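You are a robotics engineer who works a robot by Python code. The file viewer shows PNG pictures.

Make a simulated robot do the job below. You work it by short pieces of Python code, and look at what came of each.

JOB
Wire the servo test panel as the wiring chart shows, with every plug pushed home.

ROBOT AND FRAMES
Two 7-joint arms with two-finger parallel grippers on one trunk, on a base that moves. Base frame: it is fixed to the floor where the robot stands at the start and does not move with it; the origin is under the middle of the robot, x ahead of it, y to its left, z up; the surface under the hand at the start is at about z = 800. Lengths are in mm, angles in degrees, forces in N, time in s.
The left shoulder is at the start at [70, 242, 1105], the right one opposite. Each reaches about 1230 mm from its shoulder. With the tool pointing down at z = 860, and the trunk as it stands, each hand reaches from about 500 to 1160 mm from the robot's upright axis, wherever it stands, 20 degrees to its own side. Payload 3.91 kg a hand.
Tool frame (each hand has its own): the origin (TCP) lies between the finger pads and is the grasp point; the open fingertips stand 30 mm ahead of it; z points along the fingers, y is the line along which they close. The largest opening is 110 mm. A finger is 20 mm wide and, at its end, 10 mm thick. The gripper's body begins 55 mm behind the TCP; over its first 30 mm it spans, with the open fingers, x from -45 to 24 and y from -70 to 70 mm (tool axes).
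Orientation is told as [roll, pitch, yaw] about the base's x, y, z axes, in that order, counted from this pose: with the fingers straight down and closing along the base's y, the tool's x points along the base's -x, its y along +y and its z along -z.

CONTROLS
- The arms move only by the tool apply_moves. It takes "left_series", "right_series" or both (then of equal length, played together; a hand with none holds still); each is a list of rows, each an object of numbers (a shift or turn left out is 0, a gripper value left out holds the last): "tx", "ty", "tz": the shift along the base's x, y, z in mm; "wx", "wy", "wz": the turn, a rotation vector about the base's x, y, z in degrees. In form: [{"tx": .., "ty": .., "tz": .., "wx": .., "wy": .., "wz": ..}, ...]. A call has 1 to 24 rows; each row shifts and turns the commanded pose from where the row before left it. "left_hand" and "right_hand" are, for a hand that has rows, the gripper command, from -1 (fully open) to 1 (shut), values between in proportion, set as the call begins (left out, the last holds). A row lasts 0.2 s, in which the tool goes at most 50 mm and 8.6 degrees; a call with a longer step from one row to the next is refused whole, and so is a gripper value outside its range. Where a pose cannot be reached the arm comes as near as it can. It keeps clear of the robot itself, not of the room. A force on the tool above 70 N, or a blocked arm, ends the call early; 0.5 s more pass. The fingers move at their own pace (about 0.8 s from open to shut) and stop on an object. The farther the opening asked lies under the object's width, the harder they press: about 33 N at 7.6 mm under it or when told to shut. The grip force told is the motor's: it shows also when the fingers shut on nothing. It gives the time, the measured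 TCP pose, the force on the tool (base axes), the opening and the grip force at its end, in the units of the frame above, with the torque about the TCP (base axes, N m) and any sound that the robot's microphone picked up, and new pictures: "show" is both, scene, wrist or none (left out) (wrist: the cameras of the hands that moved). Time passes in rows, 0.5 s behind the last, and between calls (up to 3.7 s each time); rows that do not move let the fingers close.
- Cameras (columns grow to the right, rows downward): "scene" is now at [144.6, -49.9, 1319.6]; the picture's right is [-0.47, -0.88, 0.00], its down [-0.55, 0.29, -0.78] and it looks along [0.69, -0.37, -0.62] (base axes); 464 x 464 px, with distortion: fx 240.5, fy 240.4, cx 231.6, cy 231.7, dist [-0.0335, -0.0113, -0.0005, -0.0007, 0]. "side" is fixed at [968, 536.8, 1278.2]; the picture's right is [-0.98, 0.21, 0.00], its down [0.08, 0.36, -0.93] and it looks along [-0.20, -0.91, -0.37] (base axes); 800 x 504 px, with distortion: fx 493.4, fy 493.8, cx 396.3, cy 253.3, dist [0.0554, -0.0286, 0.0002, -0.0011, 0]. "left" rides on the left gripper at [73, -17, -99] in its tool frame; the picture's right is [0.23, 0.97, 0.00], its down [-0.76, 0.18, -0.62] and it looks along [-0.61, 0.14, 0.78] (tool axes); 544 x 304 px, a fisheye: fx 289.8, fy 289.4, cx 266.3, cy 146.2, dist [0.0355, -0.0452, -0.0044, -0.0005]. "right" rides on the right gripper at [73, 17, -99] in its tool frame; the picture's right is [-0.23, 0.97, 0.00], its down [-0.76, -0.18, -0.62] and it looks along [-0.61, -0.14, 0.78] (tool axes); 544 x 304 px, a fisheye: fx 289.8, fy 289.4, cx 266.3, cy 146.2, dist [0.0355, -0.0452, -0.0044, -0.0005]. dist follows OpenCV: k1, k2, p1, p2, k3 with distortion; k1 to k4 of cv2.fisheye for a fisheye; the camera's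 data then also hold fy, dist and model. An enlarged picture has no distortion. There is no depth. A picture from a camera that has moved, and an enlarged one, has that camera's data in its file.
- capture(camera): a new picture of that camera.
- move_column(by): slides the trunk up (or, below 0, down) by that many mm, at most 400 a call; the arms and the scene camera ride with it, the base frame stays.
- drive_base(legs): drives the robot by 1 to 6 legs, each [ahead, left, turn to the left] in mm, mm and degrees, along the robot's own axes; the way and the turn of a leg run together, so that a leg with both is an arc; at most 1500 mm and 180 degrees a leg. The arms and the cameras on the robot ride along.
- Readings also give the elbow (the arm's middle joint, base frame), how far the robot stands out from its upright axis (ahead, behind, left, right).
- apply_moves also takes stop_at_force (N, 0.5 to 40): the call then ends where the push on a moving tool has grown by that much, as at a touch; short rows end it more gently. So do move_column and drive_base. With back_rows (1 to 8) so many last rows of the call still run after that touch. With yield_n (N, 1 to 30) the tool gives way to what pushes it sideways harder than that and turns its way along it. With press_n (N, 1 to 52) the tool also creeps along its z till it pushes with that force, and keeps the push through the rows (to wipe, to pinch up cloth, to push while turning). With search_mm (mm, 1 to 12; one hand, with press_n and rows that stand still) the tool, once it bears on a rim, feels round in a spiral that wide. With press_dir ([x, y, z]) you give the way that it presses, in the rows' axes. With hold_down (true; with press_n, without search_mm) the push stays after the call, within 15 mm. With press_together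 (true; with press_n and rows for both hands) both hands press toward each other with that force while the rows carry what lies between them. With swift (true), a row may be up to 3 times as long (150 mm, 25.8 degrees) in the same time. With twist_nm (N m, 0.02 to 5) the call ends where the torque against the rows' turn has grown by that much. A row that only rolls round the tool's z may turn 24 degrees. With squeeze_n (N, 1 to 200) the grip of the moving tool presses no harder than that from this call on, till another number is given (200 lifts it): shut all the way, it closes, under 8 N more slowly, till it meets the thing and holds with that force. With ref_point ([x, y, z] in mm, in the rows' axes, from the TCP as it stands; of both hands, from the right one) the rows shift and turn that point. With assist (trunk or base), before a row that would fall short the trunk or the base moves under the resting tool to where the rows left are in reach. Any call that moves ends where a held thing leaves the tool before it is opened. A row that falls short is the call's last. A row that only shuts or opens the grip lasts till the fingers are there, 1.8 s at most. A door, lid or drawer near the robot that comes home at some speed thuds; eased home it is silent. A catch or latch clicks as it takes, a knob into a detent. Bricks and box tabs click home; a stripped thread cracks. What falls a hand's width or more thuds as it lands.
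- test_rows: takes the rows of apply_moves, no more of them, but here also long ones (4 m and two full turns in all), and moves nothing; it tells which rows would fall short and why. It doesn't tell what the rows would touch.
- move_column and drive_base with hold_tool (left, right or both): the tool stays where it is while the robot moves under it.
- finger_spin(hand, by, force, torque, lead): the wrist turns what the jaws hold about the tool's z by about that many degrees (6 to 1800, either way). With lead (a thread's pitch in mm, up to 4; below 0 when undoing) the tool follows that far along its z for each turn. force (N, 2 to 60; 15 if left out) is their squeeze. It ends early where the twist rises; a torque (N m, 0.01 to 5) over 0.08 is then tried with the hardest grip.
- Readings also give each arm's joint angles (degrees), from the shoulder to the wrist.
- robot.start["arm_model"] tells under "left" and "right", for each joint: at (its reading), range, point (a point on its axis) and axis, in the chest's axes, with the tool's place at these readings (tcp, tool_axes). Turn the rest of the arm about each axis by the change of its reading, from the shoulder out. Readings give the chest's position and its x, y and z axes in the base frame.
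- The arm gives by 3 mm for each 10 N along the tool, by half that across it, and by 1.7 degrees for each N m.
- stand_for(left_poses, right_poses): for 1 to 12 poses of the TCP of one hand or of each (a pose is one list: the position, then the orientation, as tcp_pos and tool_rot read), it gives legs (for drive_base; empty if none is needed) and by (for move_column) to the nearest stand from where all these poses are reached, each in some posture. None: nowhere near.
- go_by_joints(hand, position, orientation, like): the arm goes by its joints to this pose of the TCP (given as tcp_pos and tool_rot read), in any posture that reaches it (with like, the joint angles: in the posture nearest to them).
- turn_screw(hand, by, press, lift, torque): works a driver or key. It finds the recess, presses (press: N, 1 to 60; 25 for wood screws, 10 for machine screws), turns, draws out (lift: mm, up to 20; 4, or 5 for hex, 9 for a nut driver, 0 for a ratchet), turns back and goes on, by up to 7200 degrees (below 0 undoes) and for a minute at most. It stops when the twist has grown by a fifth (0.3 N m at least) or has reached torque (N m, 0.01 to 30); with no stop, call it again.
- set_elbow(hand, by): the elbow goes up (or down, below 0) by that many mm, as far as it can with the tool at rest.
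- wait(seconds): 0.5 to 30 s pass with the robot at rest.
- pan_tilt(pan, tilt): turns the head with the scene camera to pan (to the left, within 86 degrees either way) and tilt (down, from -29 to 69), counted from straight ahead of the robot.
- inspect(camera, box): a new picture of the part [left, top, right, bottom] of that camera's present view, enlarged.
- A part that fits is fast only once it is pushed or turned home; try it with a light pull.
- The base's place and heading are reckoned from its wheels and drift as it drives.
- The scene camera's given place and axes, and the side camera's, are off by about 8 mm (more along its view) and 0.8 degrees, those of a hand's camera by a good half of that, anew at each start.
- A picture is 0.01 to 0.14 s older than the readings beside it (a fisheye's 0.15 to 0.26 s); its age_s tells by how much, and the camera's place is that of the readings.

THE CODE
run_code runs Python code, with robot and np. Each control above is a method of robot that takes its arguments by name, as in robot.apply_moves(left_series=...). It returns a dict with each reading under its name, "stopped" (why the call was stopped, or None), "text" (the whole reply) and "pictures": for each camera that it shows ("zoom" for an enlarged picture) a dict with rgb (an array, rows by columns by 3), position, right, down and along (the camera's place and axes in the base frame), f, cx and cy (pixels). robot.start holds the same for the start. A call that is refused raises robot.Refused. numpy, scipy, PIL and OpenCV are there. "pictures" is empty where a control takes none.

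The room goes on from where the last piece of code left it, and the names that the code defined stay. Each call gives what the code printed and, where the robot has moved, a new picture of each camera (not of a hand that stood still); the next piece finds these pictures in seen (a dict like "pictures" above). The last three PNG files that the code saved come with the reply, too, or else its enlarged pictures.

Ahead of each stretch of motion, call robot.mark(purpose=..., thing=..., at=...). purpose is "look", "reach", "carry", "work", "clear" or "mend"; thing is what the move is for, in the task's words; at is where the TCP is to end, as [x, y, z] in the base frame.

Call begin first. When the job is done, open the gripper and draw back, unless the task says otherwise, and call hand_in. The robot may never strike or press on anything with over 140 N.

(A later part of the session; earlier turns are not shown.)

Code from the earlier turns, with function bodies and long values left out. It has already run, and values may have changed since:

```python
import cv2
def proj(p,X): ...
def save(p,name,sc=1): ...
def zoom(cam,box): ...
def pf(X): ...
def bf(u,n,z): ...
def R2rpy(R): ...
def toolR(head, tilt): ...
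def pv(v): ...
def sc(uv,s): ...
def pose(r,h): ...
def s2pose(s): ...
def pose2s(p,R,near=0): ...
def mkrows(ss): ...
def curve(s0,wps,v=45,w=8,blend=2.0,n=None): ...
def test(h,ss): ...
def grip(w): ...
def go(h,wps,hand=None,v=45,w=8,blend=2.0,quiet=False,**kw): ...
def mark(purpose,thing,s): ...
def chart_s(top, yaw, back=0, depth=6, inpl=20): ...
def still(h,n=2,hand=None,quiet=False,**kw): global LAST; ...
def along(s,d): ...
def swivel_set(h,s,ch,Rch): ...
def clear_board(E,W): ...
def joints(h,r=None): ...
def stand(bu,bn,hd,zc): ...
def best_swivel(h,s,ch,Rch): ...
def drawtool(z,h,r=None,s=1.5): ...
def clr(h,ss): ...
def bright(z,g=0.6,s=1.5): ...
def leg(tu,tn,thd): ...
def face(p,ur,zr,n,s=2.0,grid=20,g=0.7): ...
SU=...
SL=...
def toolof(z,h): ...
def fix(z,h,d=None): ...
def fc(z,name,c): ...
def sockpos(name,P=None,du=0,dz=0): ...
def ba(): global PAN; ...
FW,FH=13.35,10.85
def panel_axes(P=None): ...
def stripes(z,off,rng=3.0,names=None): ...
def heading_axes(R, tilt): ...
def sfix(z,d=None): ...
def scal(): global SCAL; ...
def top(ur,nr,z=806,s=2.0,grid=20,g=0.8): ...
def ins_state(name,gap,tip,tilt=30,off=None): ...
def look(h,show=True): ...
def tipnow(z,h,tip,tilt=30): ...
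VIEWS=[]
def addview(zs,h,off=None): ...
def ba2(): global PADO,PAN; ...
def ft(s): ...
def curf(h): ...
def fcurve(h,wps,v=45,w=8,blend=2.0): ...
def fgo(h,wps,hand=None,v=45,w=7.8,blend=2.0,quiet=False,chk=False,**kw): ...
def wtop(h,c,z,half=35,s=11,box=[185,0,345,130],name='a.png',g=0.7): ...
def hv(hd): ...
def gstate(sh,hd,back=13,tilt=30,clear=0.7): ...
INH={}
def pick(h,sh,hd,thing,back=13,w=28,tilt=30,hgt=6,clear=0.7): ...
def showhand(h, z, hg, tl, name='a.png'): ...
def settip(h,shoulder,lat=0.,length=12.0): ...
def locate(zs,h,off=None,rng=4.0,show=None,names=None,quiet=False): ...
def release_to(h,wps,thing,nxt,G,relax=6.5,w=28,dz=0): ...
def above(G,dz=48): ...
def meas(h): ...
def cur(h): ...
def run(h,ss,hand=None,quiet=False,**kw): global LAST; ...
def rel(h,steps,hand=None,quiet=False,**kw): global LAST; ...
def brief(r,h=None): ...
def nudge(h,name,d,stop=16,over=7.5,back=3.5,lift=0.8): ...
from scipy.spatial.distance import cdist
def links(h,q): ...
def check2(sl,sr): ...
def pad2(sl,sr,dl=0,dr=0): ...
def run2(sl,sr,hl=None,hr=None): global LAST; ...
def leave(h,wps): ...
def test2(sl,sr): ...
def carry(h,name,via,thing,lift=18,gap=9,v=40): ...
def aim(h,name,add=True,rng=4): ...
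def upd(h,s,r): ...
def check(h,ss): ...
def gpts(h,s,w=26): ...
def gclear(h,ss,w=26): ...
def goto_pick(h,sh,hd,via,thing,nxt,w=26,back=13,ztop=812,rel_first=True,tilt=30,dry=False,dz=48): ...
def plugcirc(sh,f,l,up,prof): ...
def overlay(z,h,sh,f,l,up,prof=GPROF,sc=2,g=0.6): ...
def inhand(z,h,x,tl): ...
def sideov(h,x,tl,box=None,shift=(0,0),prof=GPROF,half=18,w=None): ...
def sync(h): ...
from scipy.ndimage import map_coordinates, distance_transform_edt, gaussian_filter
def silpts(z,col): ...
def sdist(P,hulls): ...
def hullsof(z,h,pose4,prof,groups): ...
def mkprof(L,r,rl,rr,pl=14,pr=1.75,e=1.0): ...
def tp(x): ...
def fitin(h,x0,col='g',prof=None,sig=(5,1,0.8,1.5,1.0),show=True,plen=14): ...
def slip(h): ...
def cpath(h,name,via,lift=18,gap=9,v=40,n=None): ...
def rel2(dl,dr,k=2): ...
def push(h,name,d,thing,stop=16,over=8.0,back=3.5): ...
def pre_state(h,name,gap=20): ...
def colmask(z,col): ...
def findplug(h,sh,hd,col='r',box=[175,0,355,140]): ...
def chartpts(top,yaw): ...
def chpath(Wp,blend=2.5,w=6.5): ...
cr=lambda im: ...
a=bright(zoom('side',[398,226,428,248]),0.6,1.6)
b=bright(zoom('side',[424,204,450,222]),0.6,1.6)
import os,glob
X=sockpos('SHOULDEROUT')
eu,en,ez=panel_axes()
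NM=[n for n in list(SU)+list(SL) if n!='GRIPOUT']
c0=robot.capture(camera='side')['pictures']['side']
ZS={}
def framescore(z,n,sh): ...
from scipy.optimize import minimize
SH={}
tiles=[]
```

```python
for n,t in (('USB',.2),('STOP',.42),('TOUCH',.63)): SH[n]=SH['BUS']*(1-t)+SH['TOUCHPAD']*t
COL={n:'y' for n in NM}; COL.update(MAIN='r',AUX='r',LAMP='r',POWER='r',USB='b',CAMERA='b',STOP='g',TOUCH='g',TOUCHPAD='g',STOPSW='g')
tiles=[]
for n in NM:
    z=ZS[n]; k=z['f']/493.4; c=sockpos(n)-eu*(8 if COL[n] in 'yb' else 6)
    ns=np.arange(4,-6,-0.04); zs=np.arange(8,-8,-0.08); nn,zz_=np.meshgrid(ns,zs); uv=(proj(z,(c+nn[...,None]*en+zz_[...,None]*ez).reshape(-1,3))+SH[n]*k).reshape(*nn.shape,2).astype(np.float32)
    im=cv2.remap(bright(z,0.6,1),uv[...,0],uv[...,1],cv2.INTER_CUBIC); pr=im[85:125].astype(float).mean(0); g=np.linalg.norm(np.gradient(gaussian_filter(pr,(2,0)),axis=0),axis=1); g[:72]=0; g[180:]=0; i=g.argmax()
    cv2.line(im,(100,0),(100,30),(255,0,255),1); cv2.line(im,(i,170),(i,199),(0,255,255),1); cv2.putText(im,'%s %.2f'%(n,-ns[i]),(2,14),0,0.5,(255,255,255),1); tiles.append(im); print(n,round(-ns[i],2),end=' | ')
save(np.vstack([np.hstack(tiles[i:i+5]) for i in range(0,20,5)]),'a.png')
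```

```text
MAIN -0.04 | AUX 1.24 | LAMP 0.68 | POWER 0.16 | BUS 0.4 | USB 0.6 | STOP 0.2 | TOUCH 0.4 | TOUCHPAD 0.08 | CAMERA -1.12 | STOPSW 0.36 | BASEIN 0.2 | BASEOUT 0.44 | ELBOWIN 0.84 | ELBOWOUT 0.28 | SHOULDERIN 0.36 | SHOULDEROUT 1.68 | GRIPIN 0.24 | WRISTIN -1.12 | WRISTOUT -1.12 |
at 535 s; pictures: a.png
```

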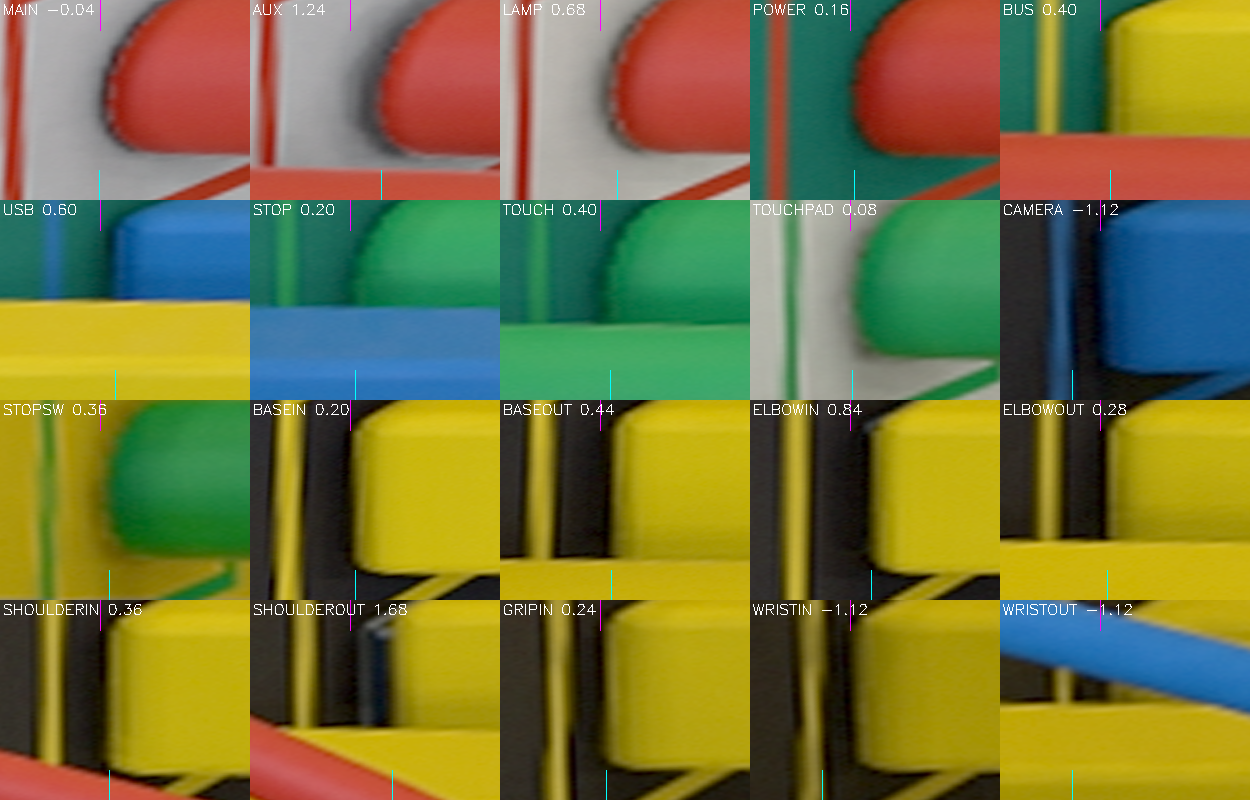

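```python
def regrip_state(h,name,sh,up,tilt,gap=0.):
    INH[h]=dict(tip=np.array([sh,0,up]),tilt=tilt,len=0.,up=up,z=zoom(h,[215,50,315,150])); return pre_state(h,name,gap)
Ga=regrip_state('left','AUX',30.,-24.5,30.,1.0); print(Ga)
ss=curve(cur('left'),[[55,-215,1170,40,14,8],np.r_[along(Ga,-85),30],np.r_[along(Ga,-22),18]],v=36,w=7.5,blend=2.5)
XC=chartpts([379,-136.5,1063],0); print(len(ss),[int(cdist(gpts('left',q,60 if i<4 else 24),XC).min()) for i,q in enumerate(ss)]); check('left',ss); gclear('left',np.vstack([ss,[Ga]]),24); test('left',np.vstack([ss,[Ga]]))
mark('mend','red cable, plug in SUPPLY AUX pressed home',Ga); r=run('left',ss,hand=grip(24)); d=aim('left','AUX',add=False); print('expected',Ga[:3]-along(Ga,-22)[:3]+np.array([0,1,0]))
```

```text
[ 28.6 -38.5 993.8   0.2  30.    0. ]
19 [180, 177, 168, 156, 160, 149, 141, 132, 121, 111, 104, 90, 80, 74, 71, 70, 70, 70, 70]
 ik worst 0.0 min [ 102   18 -119  102 -117   61  -88] max [ 112   23 -101  110  -54   88  -23] | arm-panel 179 other arm 484 chart 380
 gripper clearance {'board': 39.7, 'low': 37.1, 'up': 8.7, 'lamp': 27.6}
 test: every row is in reach
t=539.2 stopped=
 left: [  28.9  -49.9 1010.6    0.2   29.9    0.1] F=[-0.3  0.5  0. ] w=23.9 gf=0.1 q=[ 102   22 -119  103 -118   61  -87]
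  read - aim [ 0.3 -0.4 -2.2 -0.  -0.1  0.1]
locate off [-1.75, -0.25, -2.32] turn [0.36, 0.76, -0.22] n 98 good 97 rms 0.06 ['AUX', 'BUS', 'LAMP', 'MAIN', 'POWER', 'USB']
socket - tip [ -1.   10.5 -18.7] tool [  27.9  -48.2 1010.1    0.3   30.1    0.1] tilt at grip 30.0
expected [ -0.   12.  -19.1]
at 539 s; pictures: scene, left, side, a.png
```

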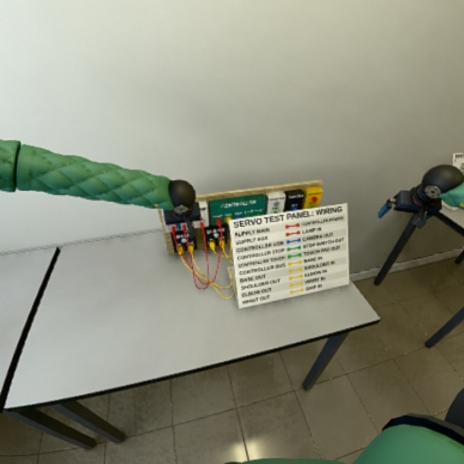

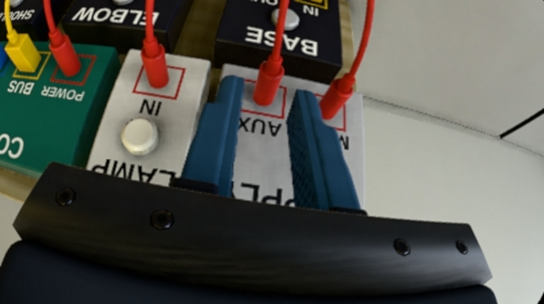

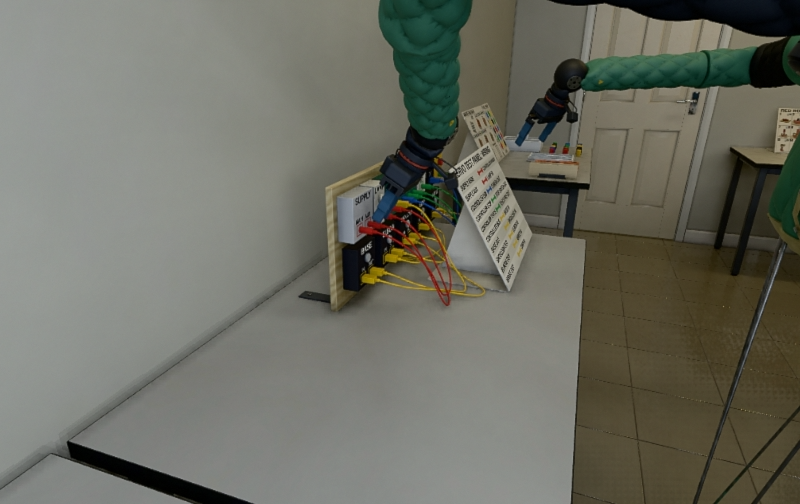

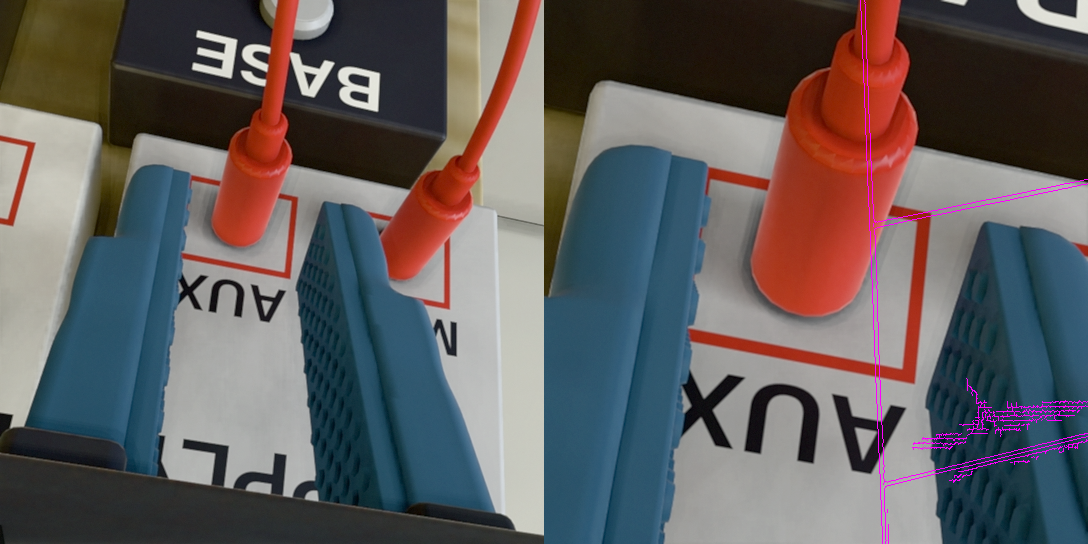

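```python
def gaps(names,name='a.png'):
    tiles=[]
    for n in names:
        q=np.ravel(proj(c0,[sockpos(n)-en*14]))+np.array([-2.7,1.3]); z=zoom('side',[q[0]-19,q[1]-12,q[0]+19,q[1]+12]); k=z['f']/493.4; c=sockpos(n)-eu*(8 if COL[n] in 'yb' else 6)
        ns=np.arange(4,-6,-0.04); zs=np.arange(8,-8,-0.08); nn,zz_=np.meshgrid(ns,zs); uv=(proj(z,(c+nn[...,None]*en+zz_[...,None]*ez).reshape(-1,3))+SH[n]*k).reshape(*nn.shape,2).astype(np.float32)
        im=cv2.remap(bright(z,0.6,1),uv[...,0],uv[...,1],cv2.INTER_CUBIC); pr=im[85:125].astype(float).mean(0); g=np.linalg.norm(np.gradient(gaussian_filter(pr,(2,0)),axis=0),axis=1); g[:90]=0; g[180:]=0; i=g.argmax()
        cv2.line(im,(100,0),(100,30),(255,0,255),1); cv2.line(im,(i,170),(i,199),(0,255,255),1); cv2.putText(im,'%s %.2f'%(n,-ns[i]),(2,14),0,0.5,(255,255,255),1); tiles.append(im); print(n,round(-ns[i],2),end=' | ')
    while len(tiles)%5 and len(tiles)>5: tiles.append(np.zeros_like(tiles[0]))
    save(np.vstack([np.hstack(tiles[i:i+5]) for i in range(0,len(tiles),5)]),name); print()
def presshome(h,d,stop=16):
    rel(h,[(d[0],d[1],d[2],3)],quiet=True); still(h,1,hand=1)
    return rel(h,[(0,11,0,6)],stop_at_force=stop)
r=presshome('left',(-0.7,9.3,-19.3)); gaps(['MAIN','AUX','LAMP'])
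```

```text
t=541.0 stopped=
 left: [ 27.5 -40.7 991.8   0.2  30.    0.2] F=[-1.5 -0.   2.5] w=11.4 gf=33.0 q=[ 101   22 -120  101 -119   60  -87]
t=542.8 stopped=stopped in row 6 (left hand): the force on the tool changed 
 left: [ 29.6 -38.6 992.3   0.3  29.2   0.4] F=[-2.2 -0.8  0.2] w=11.1 gf=33.5 q=[ 101   22 -120  101 -118   60  -88]
MAIN -0.04 | AUX 2.84 | LAMP 1.4 |
at 543 s; pictures: scene, left, side, a.png
```

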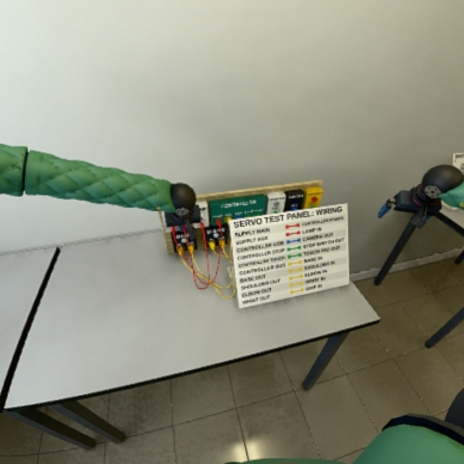

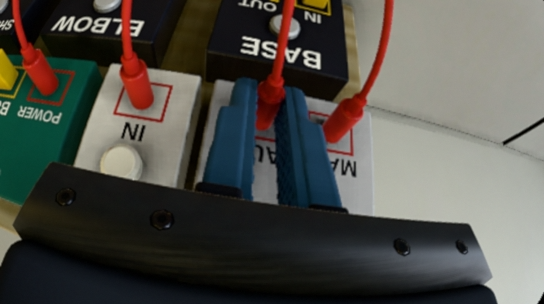

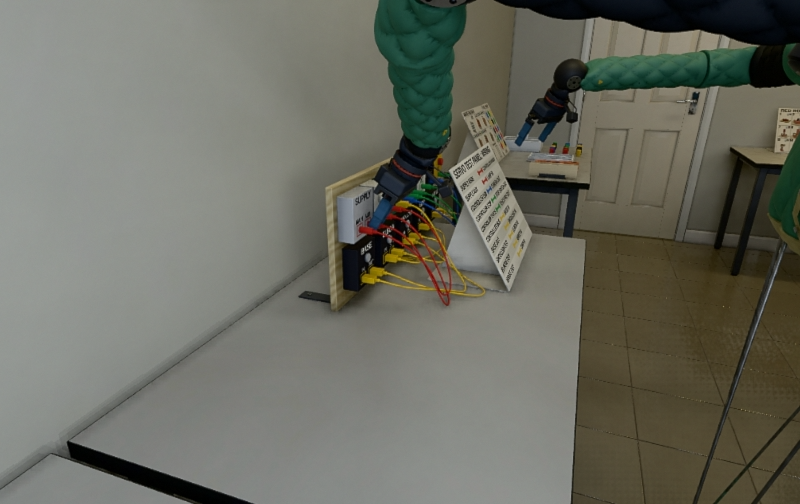

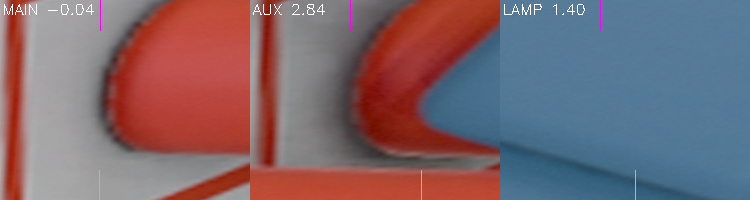

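```python
Gc2=np.array([379,-142.4,1057.6,100.4,-17.3,31.6]); s=cur('left')
ss=curve(s,[np.r_[along(s,-22),16],np.r_[along(s,-65)+np.array([0,-8,0,0,0,0]),32],[110,-150,1160,40,10,12],np.r_[along(Gc2,-110)+np.array([-25,-5,12,-8,0,0]),36],np.r_[along(Gc2,-70),22],np.r_[along(Gc2,-25),16],np.r_[Gc2,8]],v=38,w=7.5,blend=2.0)
ss=np.vstack([ss[:1]]*2+[ss]); print(len(ss),[int(cdist(gpts('left',q,30),XC).min()) for q in ss]); w_=check('left',ss); gclear('left',ss[6:],30); test('left',ss)
k=len(ss)-7; print(ss[k])
mark('mend','wiring chart, gripped to clear the way to SHOULDER OUT',Gc2); r=run('left',ss[:k+1],hand=grip(30)); gaps(['MAIN','AUX','LAMP','POWER'],'b.png')
z=zoom('left',[150,0,390,215]); zf=fix(z,'left'); im=bright(z,0.8,1.6).copy()
for p in proj(zf,np.array([bf(379+t,-136.6,1063) for t in np.linspace(-214,214,44)]))*1.6: cv2.circle(im,(int(p[0]),int(p[1])),3,(255,0,255),-1)
save(im,'a.png')
```

```text
32 [73, 73, 73, 72, 69, 67, 63, 60, 64, 75, 72, 66, 66, 65, 60, 61, 63, 64, 66, 67, 69, 67, 58, 42, 28, 20, 12, 13, 12, 12, 12, 13]
 ik worst 0.0 min [  90   -6 -120   60 -117   60  -89] max [108  22 -98 105 -46  94 -24] | arm-panel 157 other arm 340 chart 373
 gripper clearance {}
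 test: every row is in reach
[ 360.9 -117.6 1100.5  100.4  -17.3   31.6]
t=549.4 stopped=
 left: [ 359.6 -117.2 1099.2   99.7  -16.5   30.9] F=[ 0.1 -0.2 -0.6] w=30.4 gf=0.2 q=[ 93  -4 -99  64 -49  76 -24]
  read - aim [-1.2  0.4 -1.3 -0.7  0.8 -0.7]
MAIN 0.0 | AUX -0.24 | LAMP -0.04 | POWER 0.16 |
at 549 s; pictures: scene, left, side, b.png, a.png
```

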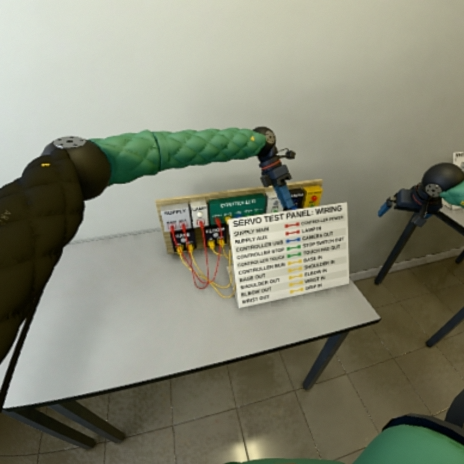

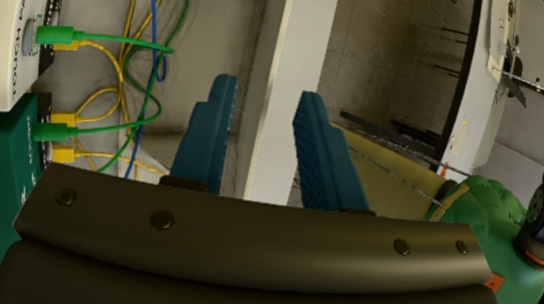

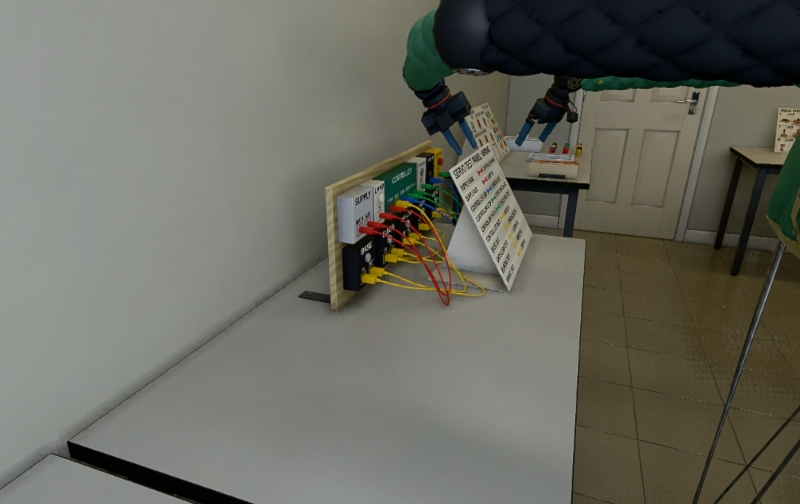

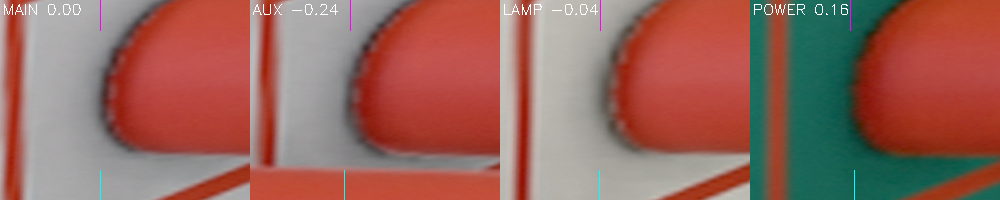

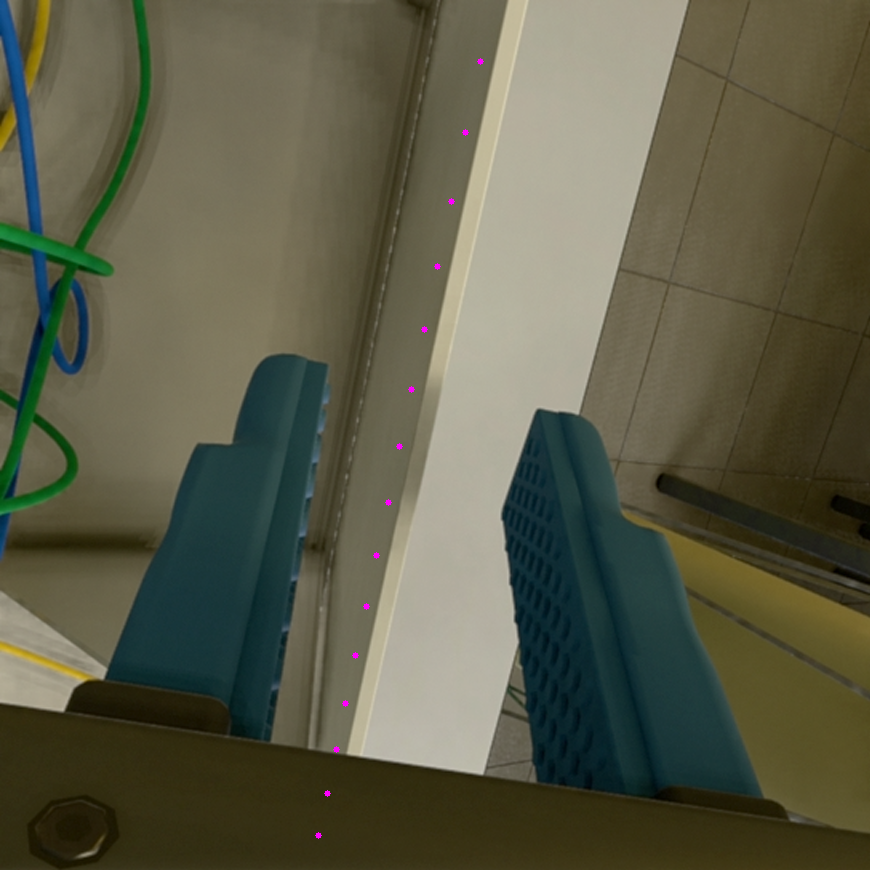

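```python
r=go('left',[np.r_[along(Gc2,-15),16],np.r_[Gc2,8]],blend=1.5,quiet=True); r=still('left',1,hand=1)
s=cur('left'); T0=np.array([379,-139.4,1063.])+(s-Gc2)[:3]; print(chart_s(T0,0),s)
Wp=[np.r_[T0,0],np.r_[T0+np.array([0,-6,2.5]),0,6],np.r_[379,-285,1066,0,22],[330,-325,1090,0,28],[-290,-335,1095,12,40]]
Q,sl=chpath(Wp,blend=2.0); sl=sl+(s-sl[0])*np.linspace(1,0,len(sl))[:,None]
sr=fcurve('right',[[560,-290,1000,-14,42,0,30],[320,-235,900,0,55,0,30],[301.6,-205,886,0,55,0,16]],30,7.8,2.0)
sl,sr=pad2(sl,sr,dr=len(sl)-len(sr)+3); Qp=np.vstack([Q]+[Q[-1:]]*(len(sl)-len(Q)))
print(len(sl),[int(cdist(gpts('right',b,60),chartpts(q[:3],q[3])).min()) for q,b in zip(Qp,sr)]); check2(sl,sr); test2(sl,sr); gclear('right',sr,26)
Gs=np.array([301.6,-28,859,0.2,55,0]); s2=np.vstack([sr,[ft(Gs)]]); check('right',s2); gclear('right',ft(Gs),26)
```

```text
t=551.7 stopped=
 left: [ 377.4 -141.9 1058.5  100.1  -17.2   31.5] F=[-1.3 -0.8  0.7] w=2.7 gf=33.2 q=[  90   -5 -100   66  -50   73  -23]
[ 378.2 -142.1 1058.9  100.3  -17.2   31.6] [ 378.2 -142.1 1058.7  100.1  -17.1   31.4]
32 [112, 111, 107, 99, 91, 80, 67, 59, 59, 67, 71, 85, 110, 134, 143, 154, 169, 184, 199, 213, 226, 239, 254, 267, 281, 296, 310, 315, 311, 304, 301, 300]
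 arms apart min 324 chart min 252 ik worst 45.1 [ 102.   72. -111.  124.  -56.   77.  -29.] [  -8.   17.   -0.  130. -163.   66. -171.]
 test: right hand would fall short: row 19, 20, 21, 22, 23, 24 (row 19: joint 5 at its end (1 is at the shoulder); short by 17.0 mm and 1.0 degrees; another posture of the arm reaches the last pose; with assist the robot looks for a place from which the rows are in reach)
 gripper clearance {}
 ik worst 46.4 min [ -11   17 -130  108 -163   57 -171] max [ 110   99    4  137 -118   74  -93] | arm-panel 196 other arm 81 chart 908
 gripper clearance {'low': 16.2, 'knobs low': 17.6, 'plugs low': 0.0}
at 552 s; pictures: scene, left, side
```

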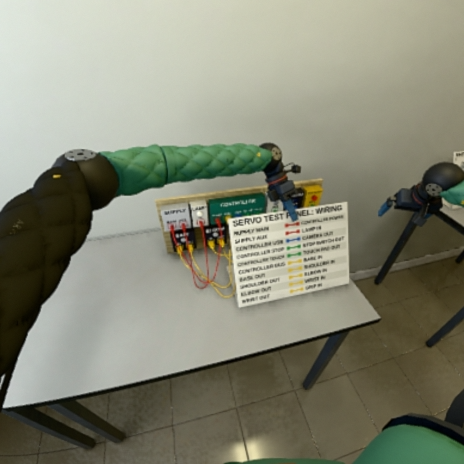

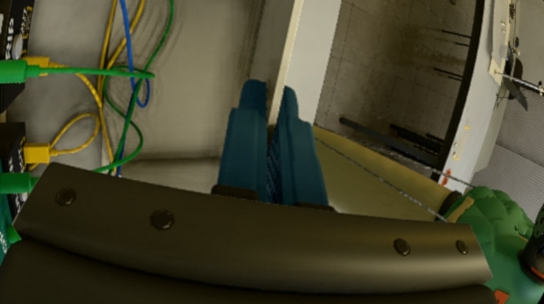

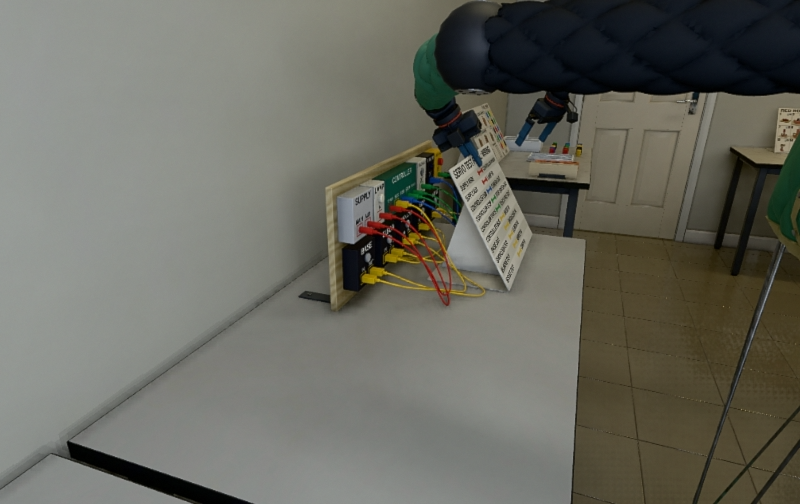

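```python
sl0=chpath(Wp,blend=2.0)[1]; sl0=sl0+(s-sl0[0])*np.linspace(1,0,len(sl0))[:,None]
for t0,n0,z0,t1 in ((38,-200,890,48),(42,-190,885,50),(45,-185,885,52),(45,-185,885,45)):
    sr=fcurve('right',[[560,-270,1000,-14,32,0,30],[325,-225,905,0,t0,0,30],[301.6,n0,z0,0,t0,0,16],[301.6,-75,876,0.2,t1,0,30],[301.6,-28,859,0.2,t1,0,20]],30,7.8,2.0)
    a,b=pad2(sl0,sr,dr=len(sl0)-len(sr)+9); print(t0,t1); check2(a,b); test2(a,b); gclear('right',b[-1],26)
```

```text
38 48
 arms apart min 324 chart min 252 ik worst 0.0 [ 102.   72. -111.  124.  -56.   77.  -29.] [  61.   54.  -86.  108. -160.   55. -104.]
 test: every row is in reach
 gripper clearance {'low': 15.2, 'knobs low': 16.6, 'plugs low': 0.0}
42 50
 arms apart min 324 chart min 252 ik worst 1.2 [ 102.   72. -111.  124.  -56.   77.  -29.] [  57.   54.  -81.  108. -163.   56. -105.]
 test: every row is in reach
 gripper clearance {'low': 15.5, 'knobs low': 17.0, 'plugs low': 0.0}
45 52
 arms apart min 324 chart min 252 ik worst 4.8 [ 102.   72. -111.  124.  -56.   77.  -29.] [  52.   54.  -76.  108. -163.   56. -108.]
 test: right hand would fall short: row 21, 22, 23, 24 (row 21: joint 5 at its end (1 is at the shoulder); short by 5.0 mm and 1.0 degrees; another posture of the arm reaches the last pose; with assist the robot looks for a place from which the rows are in reach)
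 gripper clearance {'low': 15.8, 'knobs low': 17.4, 'plugs low': 0.0}
45 45
 arms apart min 324 chart min 252 ik worst 0.0 [ 102.   72. -111.  124.  -56.   77.  -29.] [  41.   50.  -59.  107. -157.   62. -122.]
 test: every row is in reach
 gripper clearance {'low': 14.8, 'knobs low': 16.1, 'plugs low': 0.0}
at 552 s; pictures: scene, side
```

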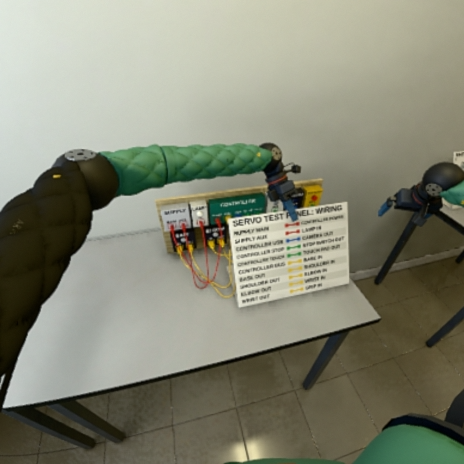

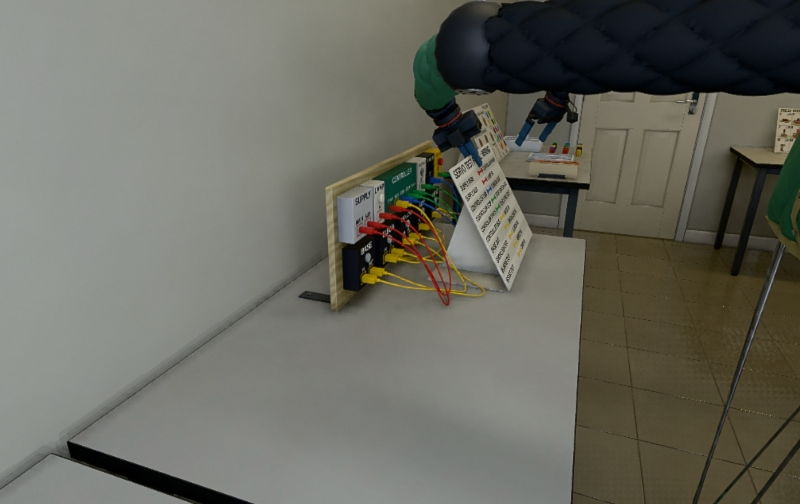

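```python
Q,sl=chpath(Wp,blend=2.0); sl=sl+(s-sl[0])*np.linspace(1,0,len(sl))[:,None]
sr=fcurve('right',[[570,-270,1005,-14,32,0,30],[335,-228,915,0,37,0,30],[301.6,-205,895,0.2,38,0,16]],30,7.8,2.0)
sl,sr=pad2(sl,sr,dr=len(sl)-len(sr)+3); Qp=np.vstack([Q]+[Q[-1:]]*(len(sl)-len(Q)))
dd=[int(cdist(gpts('right',b,110 if i<3 else 26),chartpts(q[:3],q[3])).min()) for i,(q,b) in enumerate(zip(Qp,sr))]; print(len(sl),dd); check2(sl,sr)
if test2(sl,sr) and min(dd)>40:
    mark('mend','yellow cable, plug in SHOULDER OUT pressed home',ft(np.array([301.6,-28,859,0.2,47,0]))); r=run2(sl,sr,hr=grip(26))
    save(bright(zoom('side',[380,165,560,310]),0.8,1.4),'a.png'); save(bright(zoom('right',[120,0,420,220]),0.7,1.8),'b.png')
```

```text
32 [88, 87, 82, 108, 94, 80, 67, 59, 59, 67, 71, 85, 115, 148, 171, 181, 192, 205, 219, 232, 244, 258, 271, 283, 297, 310, 323, 329, 323, 313, 306, 304]
 arms apart min 324 chart min 252 ik worst 0.0 [ 102.   72. -111.  124.  -56.   77.  -29.] [  92.   61. -124.  129. -153.   60.  -87.]
 test: every row is in reach
t=560.2 stopped=
 left: [-288.7 -334.9 1088.   112.2  -16.9   31.8] F=[ 0.2 -0.1 -2.6] w=2.7 gf=33.2 q=[ 104   72 -113  125  -56   76  -29]
 right: [ 300.5 -222.3  920.1    0.2   37.7   -0.3] F=[ 0.2 -0.7 -0.2] w=25.7 gf=0.0 q=[  90   63 -120  130 -153   61  -90]
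  read - aim [ 0.7  3.  -1.8 -0.1  0.3  0.2] [-1.2  1.2  1.5  0.  -0.3 -0.3]
at 560 s; pictures: scene, right, left, side, a.png, b.png
```

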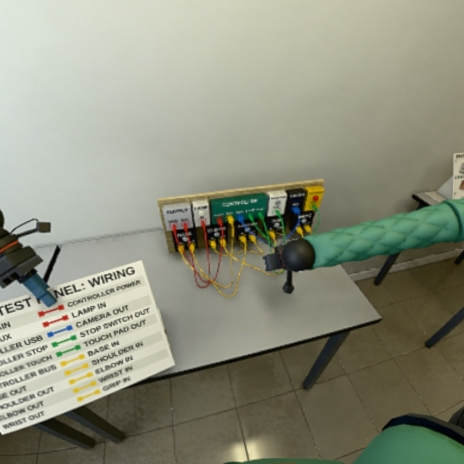

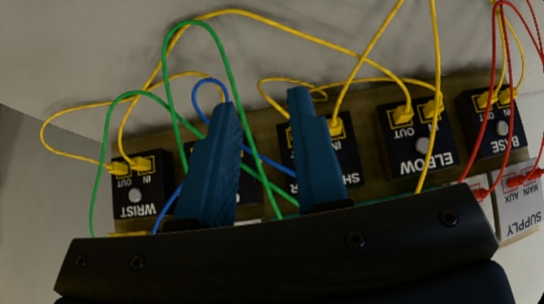

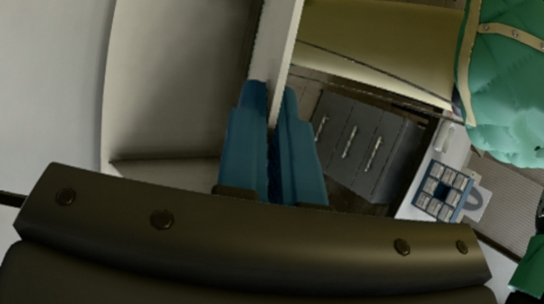

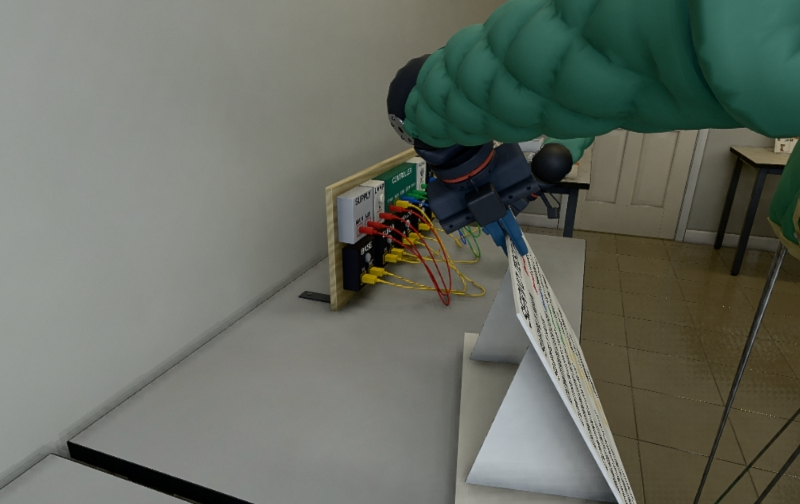

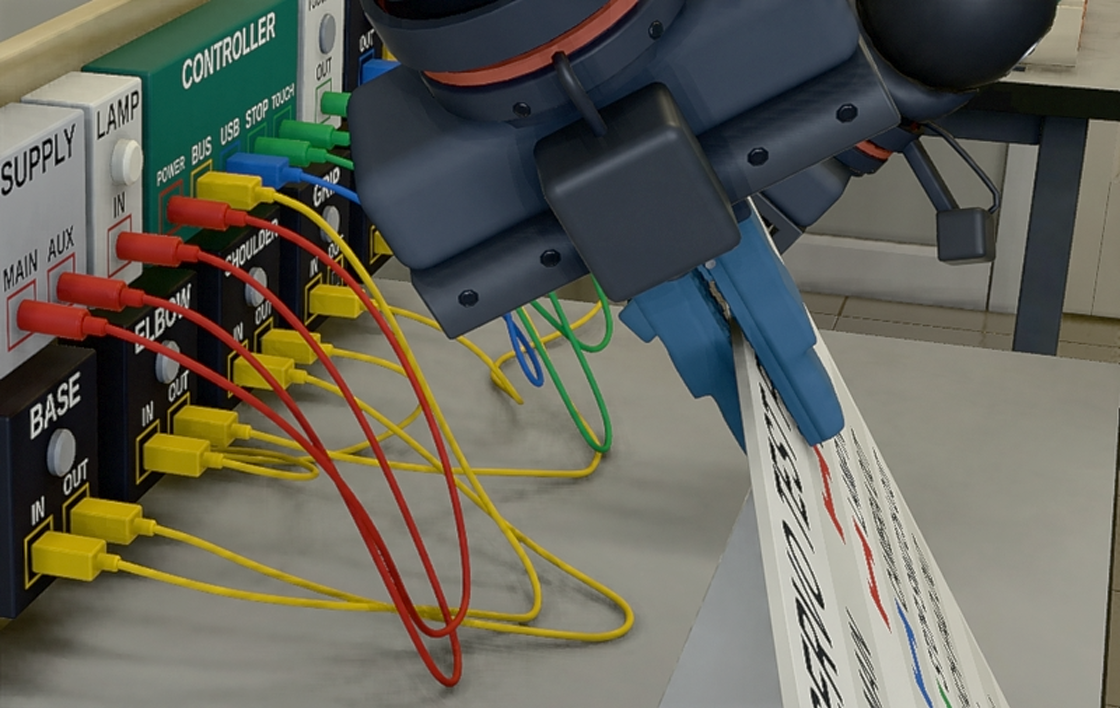

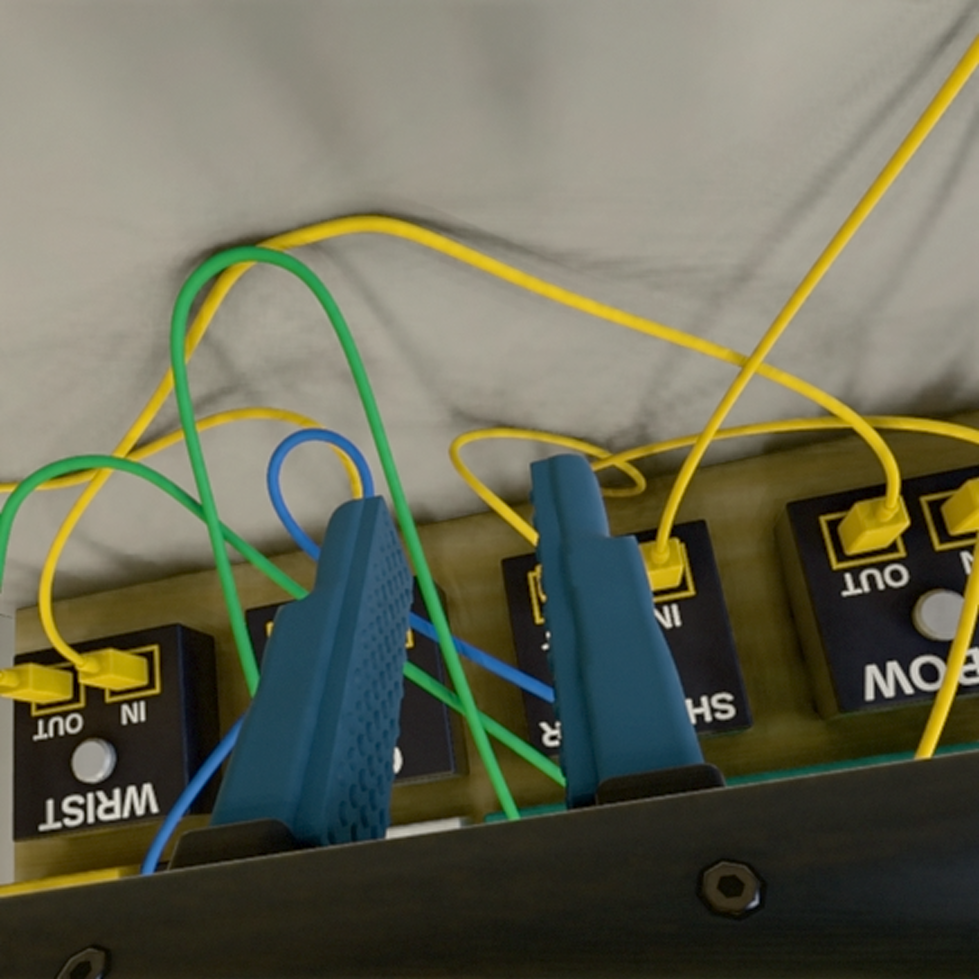

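```python
ss=fcurve('right',[[301.6,-160,873,0.2,42,0,18],[301.6,-80,873,0.2,47,0,18],[301.6,-46,875,0.2,47,0,12]],18,4,1.5); test('right',np.vstack([ss,[ft(np.array([301.6,-20,859,0.2,47,0]))]]))
r=run('right',ss,stop_at_force=5)
INH['right']=dict(tip=np.array([30*np.sin(np.radians(47))+21,0,-30*np.cos(np.radians(47))]),tilt=47.,len=0.,up=0,z=zoom('right',[215,50,315,150]))
d=aim('right','SHOULDEROUT',add=False); save(bright(zoom('side',[385,185,475,255]),0.8,1.4),'b.png')
```

```text
test: every row is in reach
t=567.1 stopped=
 right: [303.4 -68.4 894.4   0.1  47.    0.1] F=[ 0.4 -0.8 -0.4] w=25.7 gf=0.1 q=[  88   55 -117  113 -159   52  -87]
  read - aim [ 1.7 -0.5 -1.1 -0.1  0.   0.1]
locate off [1.19, 0.83, 0.05] turn [0.22, 0.31, 0.06] n 152 good 151 rms 0.05 ['BASEOUT', 'ELBOWIN', 'ELBOWOUT', 'GRIPIN', 'GRIPOUT', 'LAMP', 'POWER', 'SHOULDERIN', 'SHOULDEROUT', 'WRISTIN', 'WRISTOUT']
socket - tip [-11.9  19.8 -15.2] tool [303.5 -68.3 894.7   0.3  47.    0.1] tilt at grip 47.0
at 567 s; pictures: scene, right, side, a.png, b.png
```

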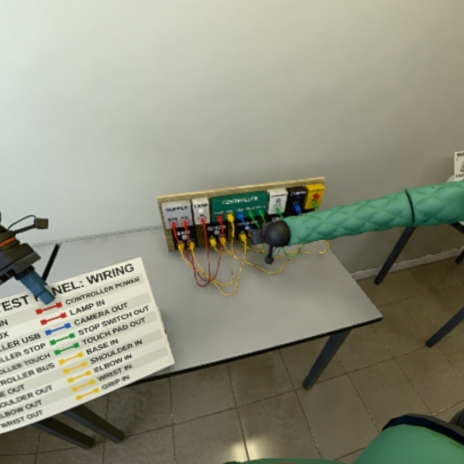

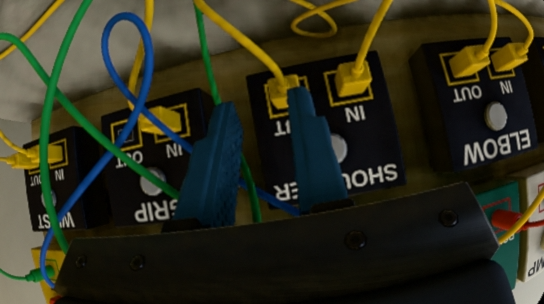

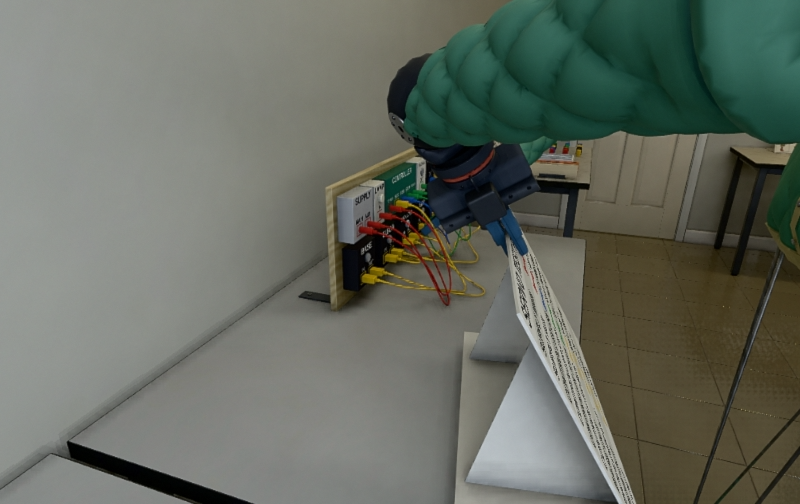

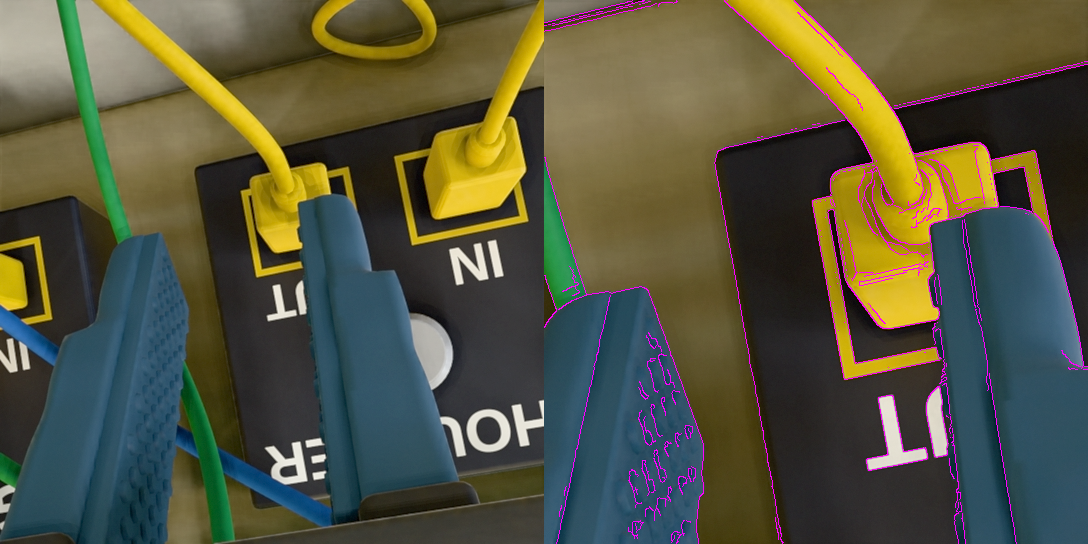

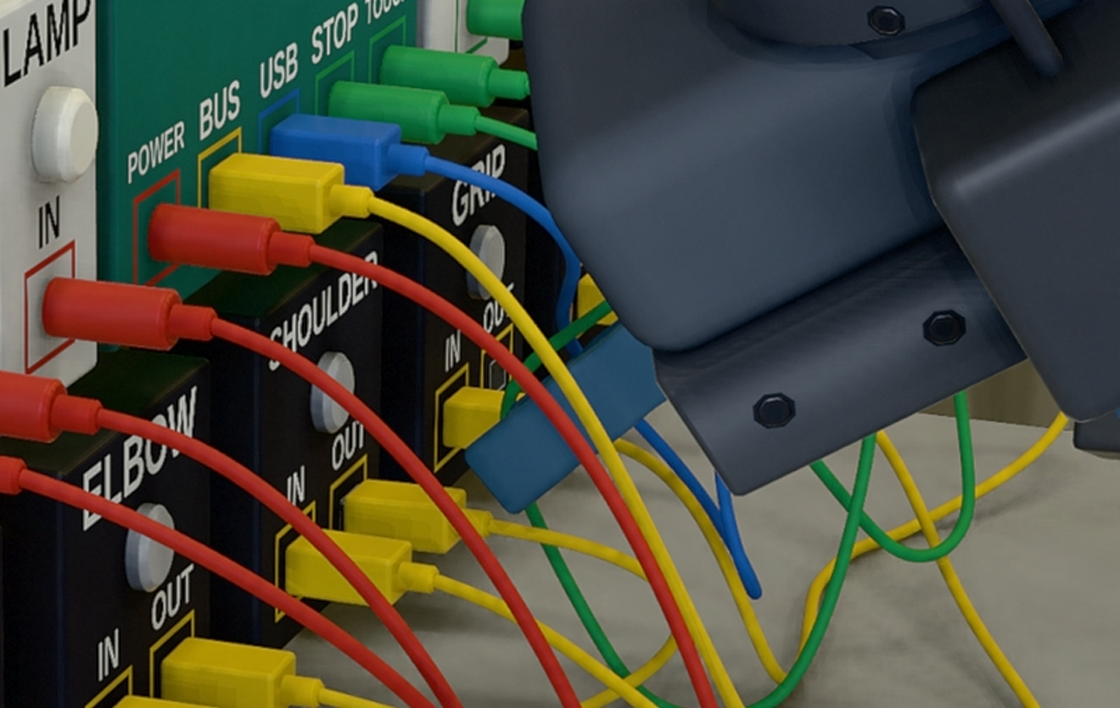

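```python
r=rel('right',[(-11.6,4,-2.5,3),(0,14.3,-12.7,4)],stop_at_force=5)
d=aim('right','SHOULDEROUT',add=False); save(bright(zoom('side',[385,185,475,255]),0.8,1.4),'b.png')
```

```text
t=569.0 stopped=
 right: [291.  -50.5 880.    0.1  47.    0.1] F=[ 1.  -0.6  0.6] w=25.7 gf=0.0 q=[  86   52 -117  110 -159   52  -87]
locate off [-0.44, -1.33, -0.31] turn [0.27, 0.33, -0.06] n 137 good 132 rms 0.04 ['ELBOWIN', 'ELBOWOUT', 'GRIPIN', 'GRIPOUT', 'LAMP', 'POWER', 'SHOULDERIN', 'SHOULDEROUT', 'WRISTIN', 'WRISTOUT']
socket - tip [-0.8  0.4 -0.8] tool [290.7 -51.1 880.    0.5  47.   -0.1] tilt at grip 47.0
at 569 s; pictures: scene, right, side, a.png, b.png
```

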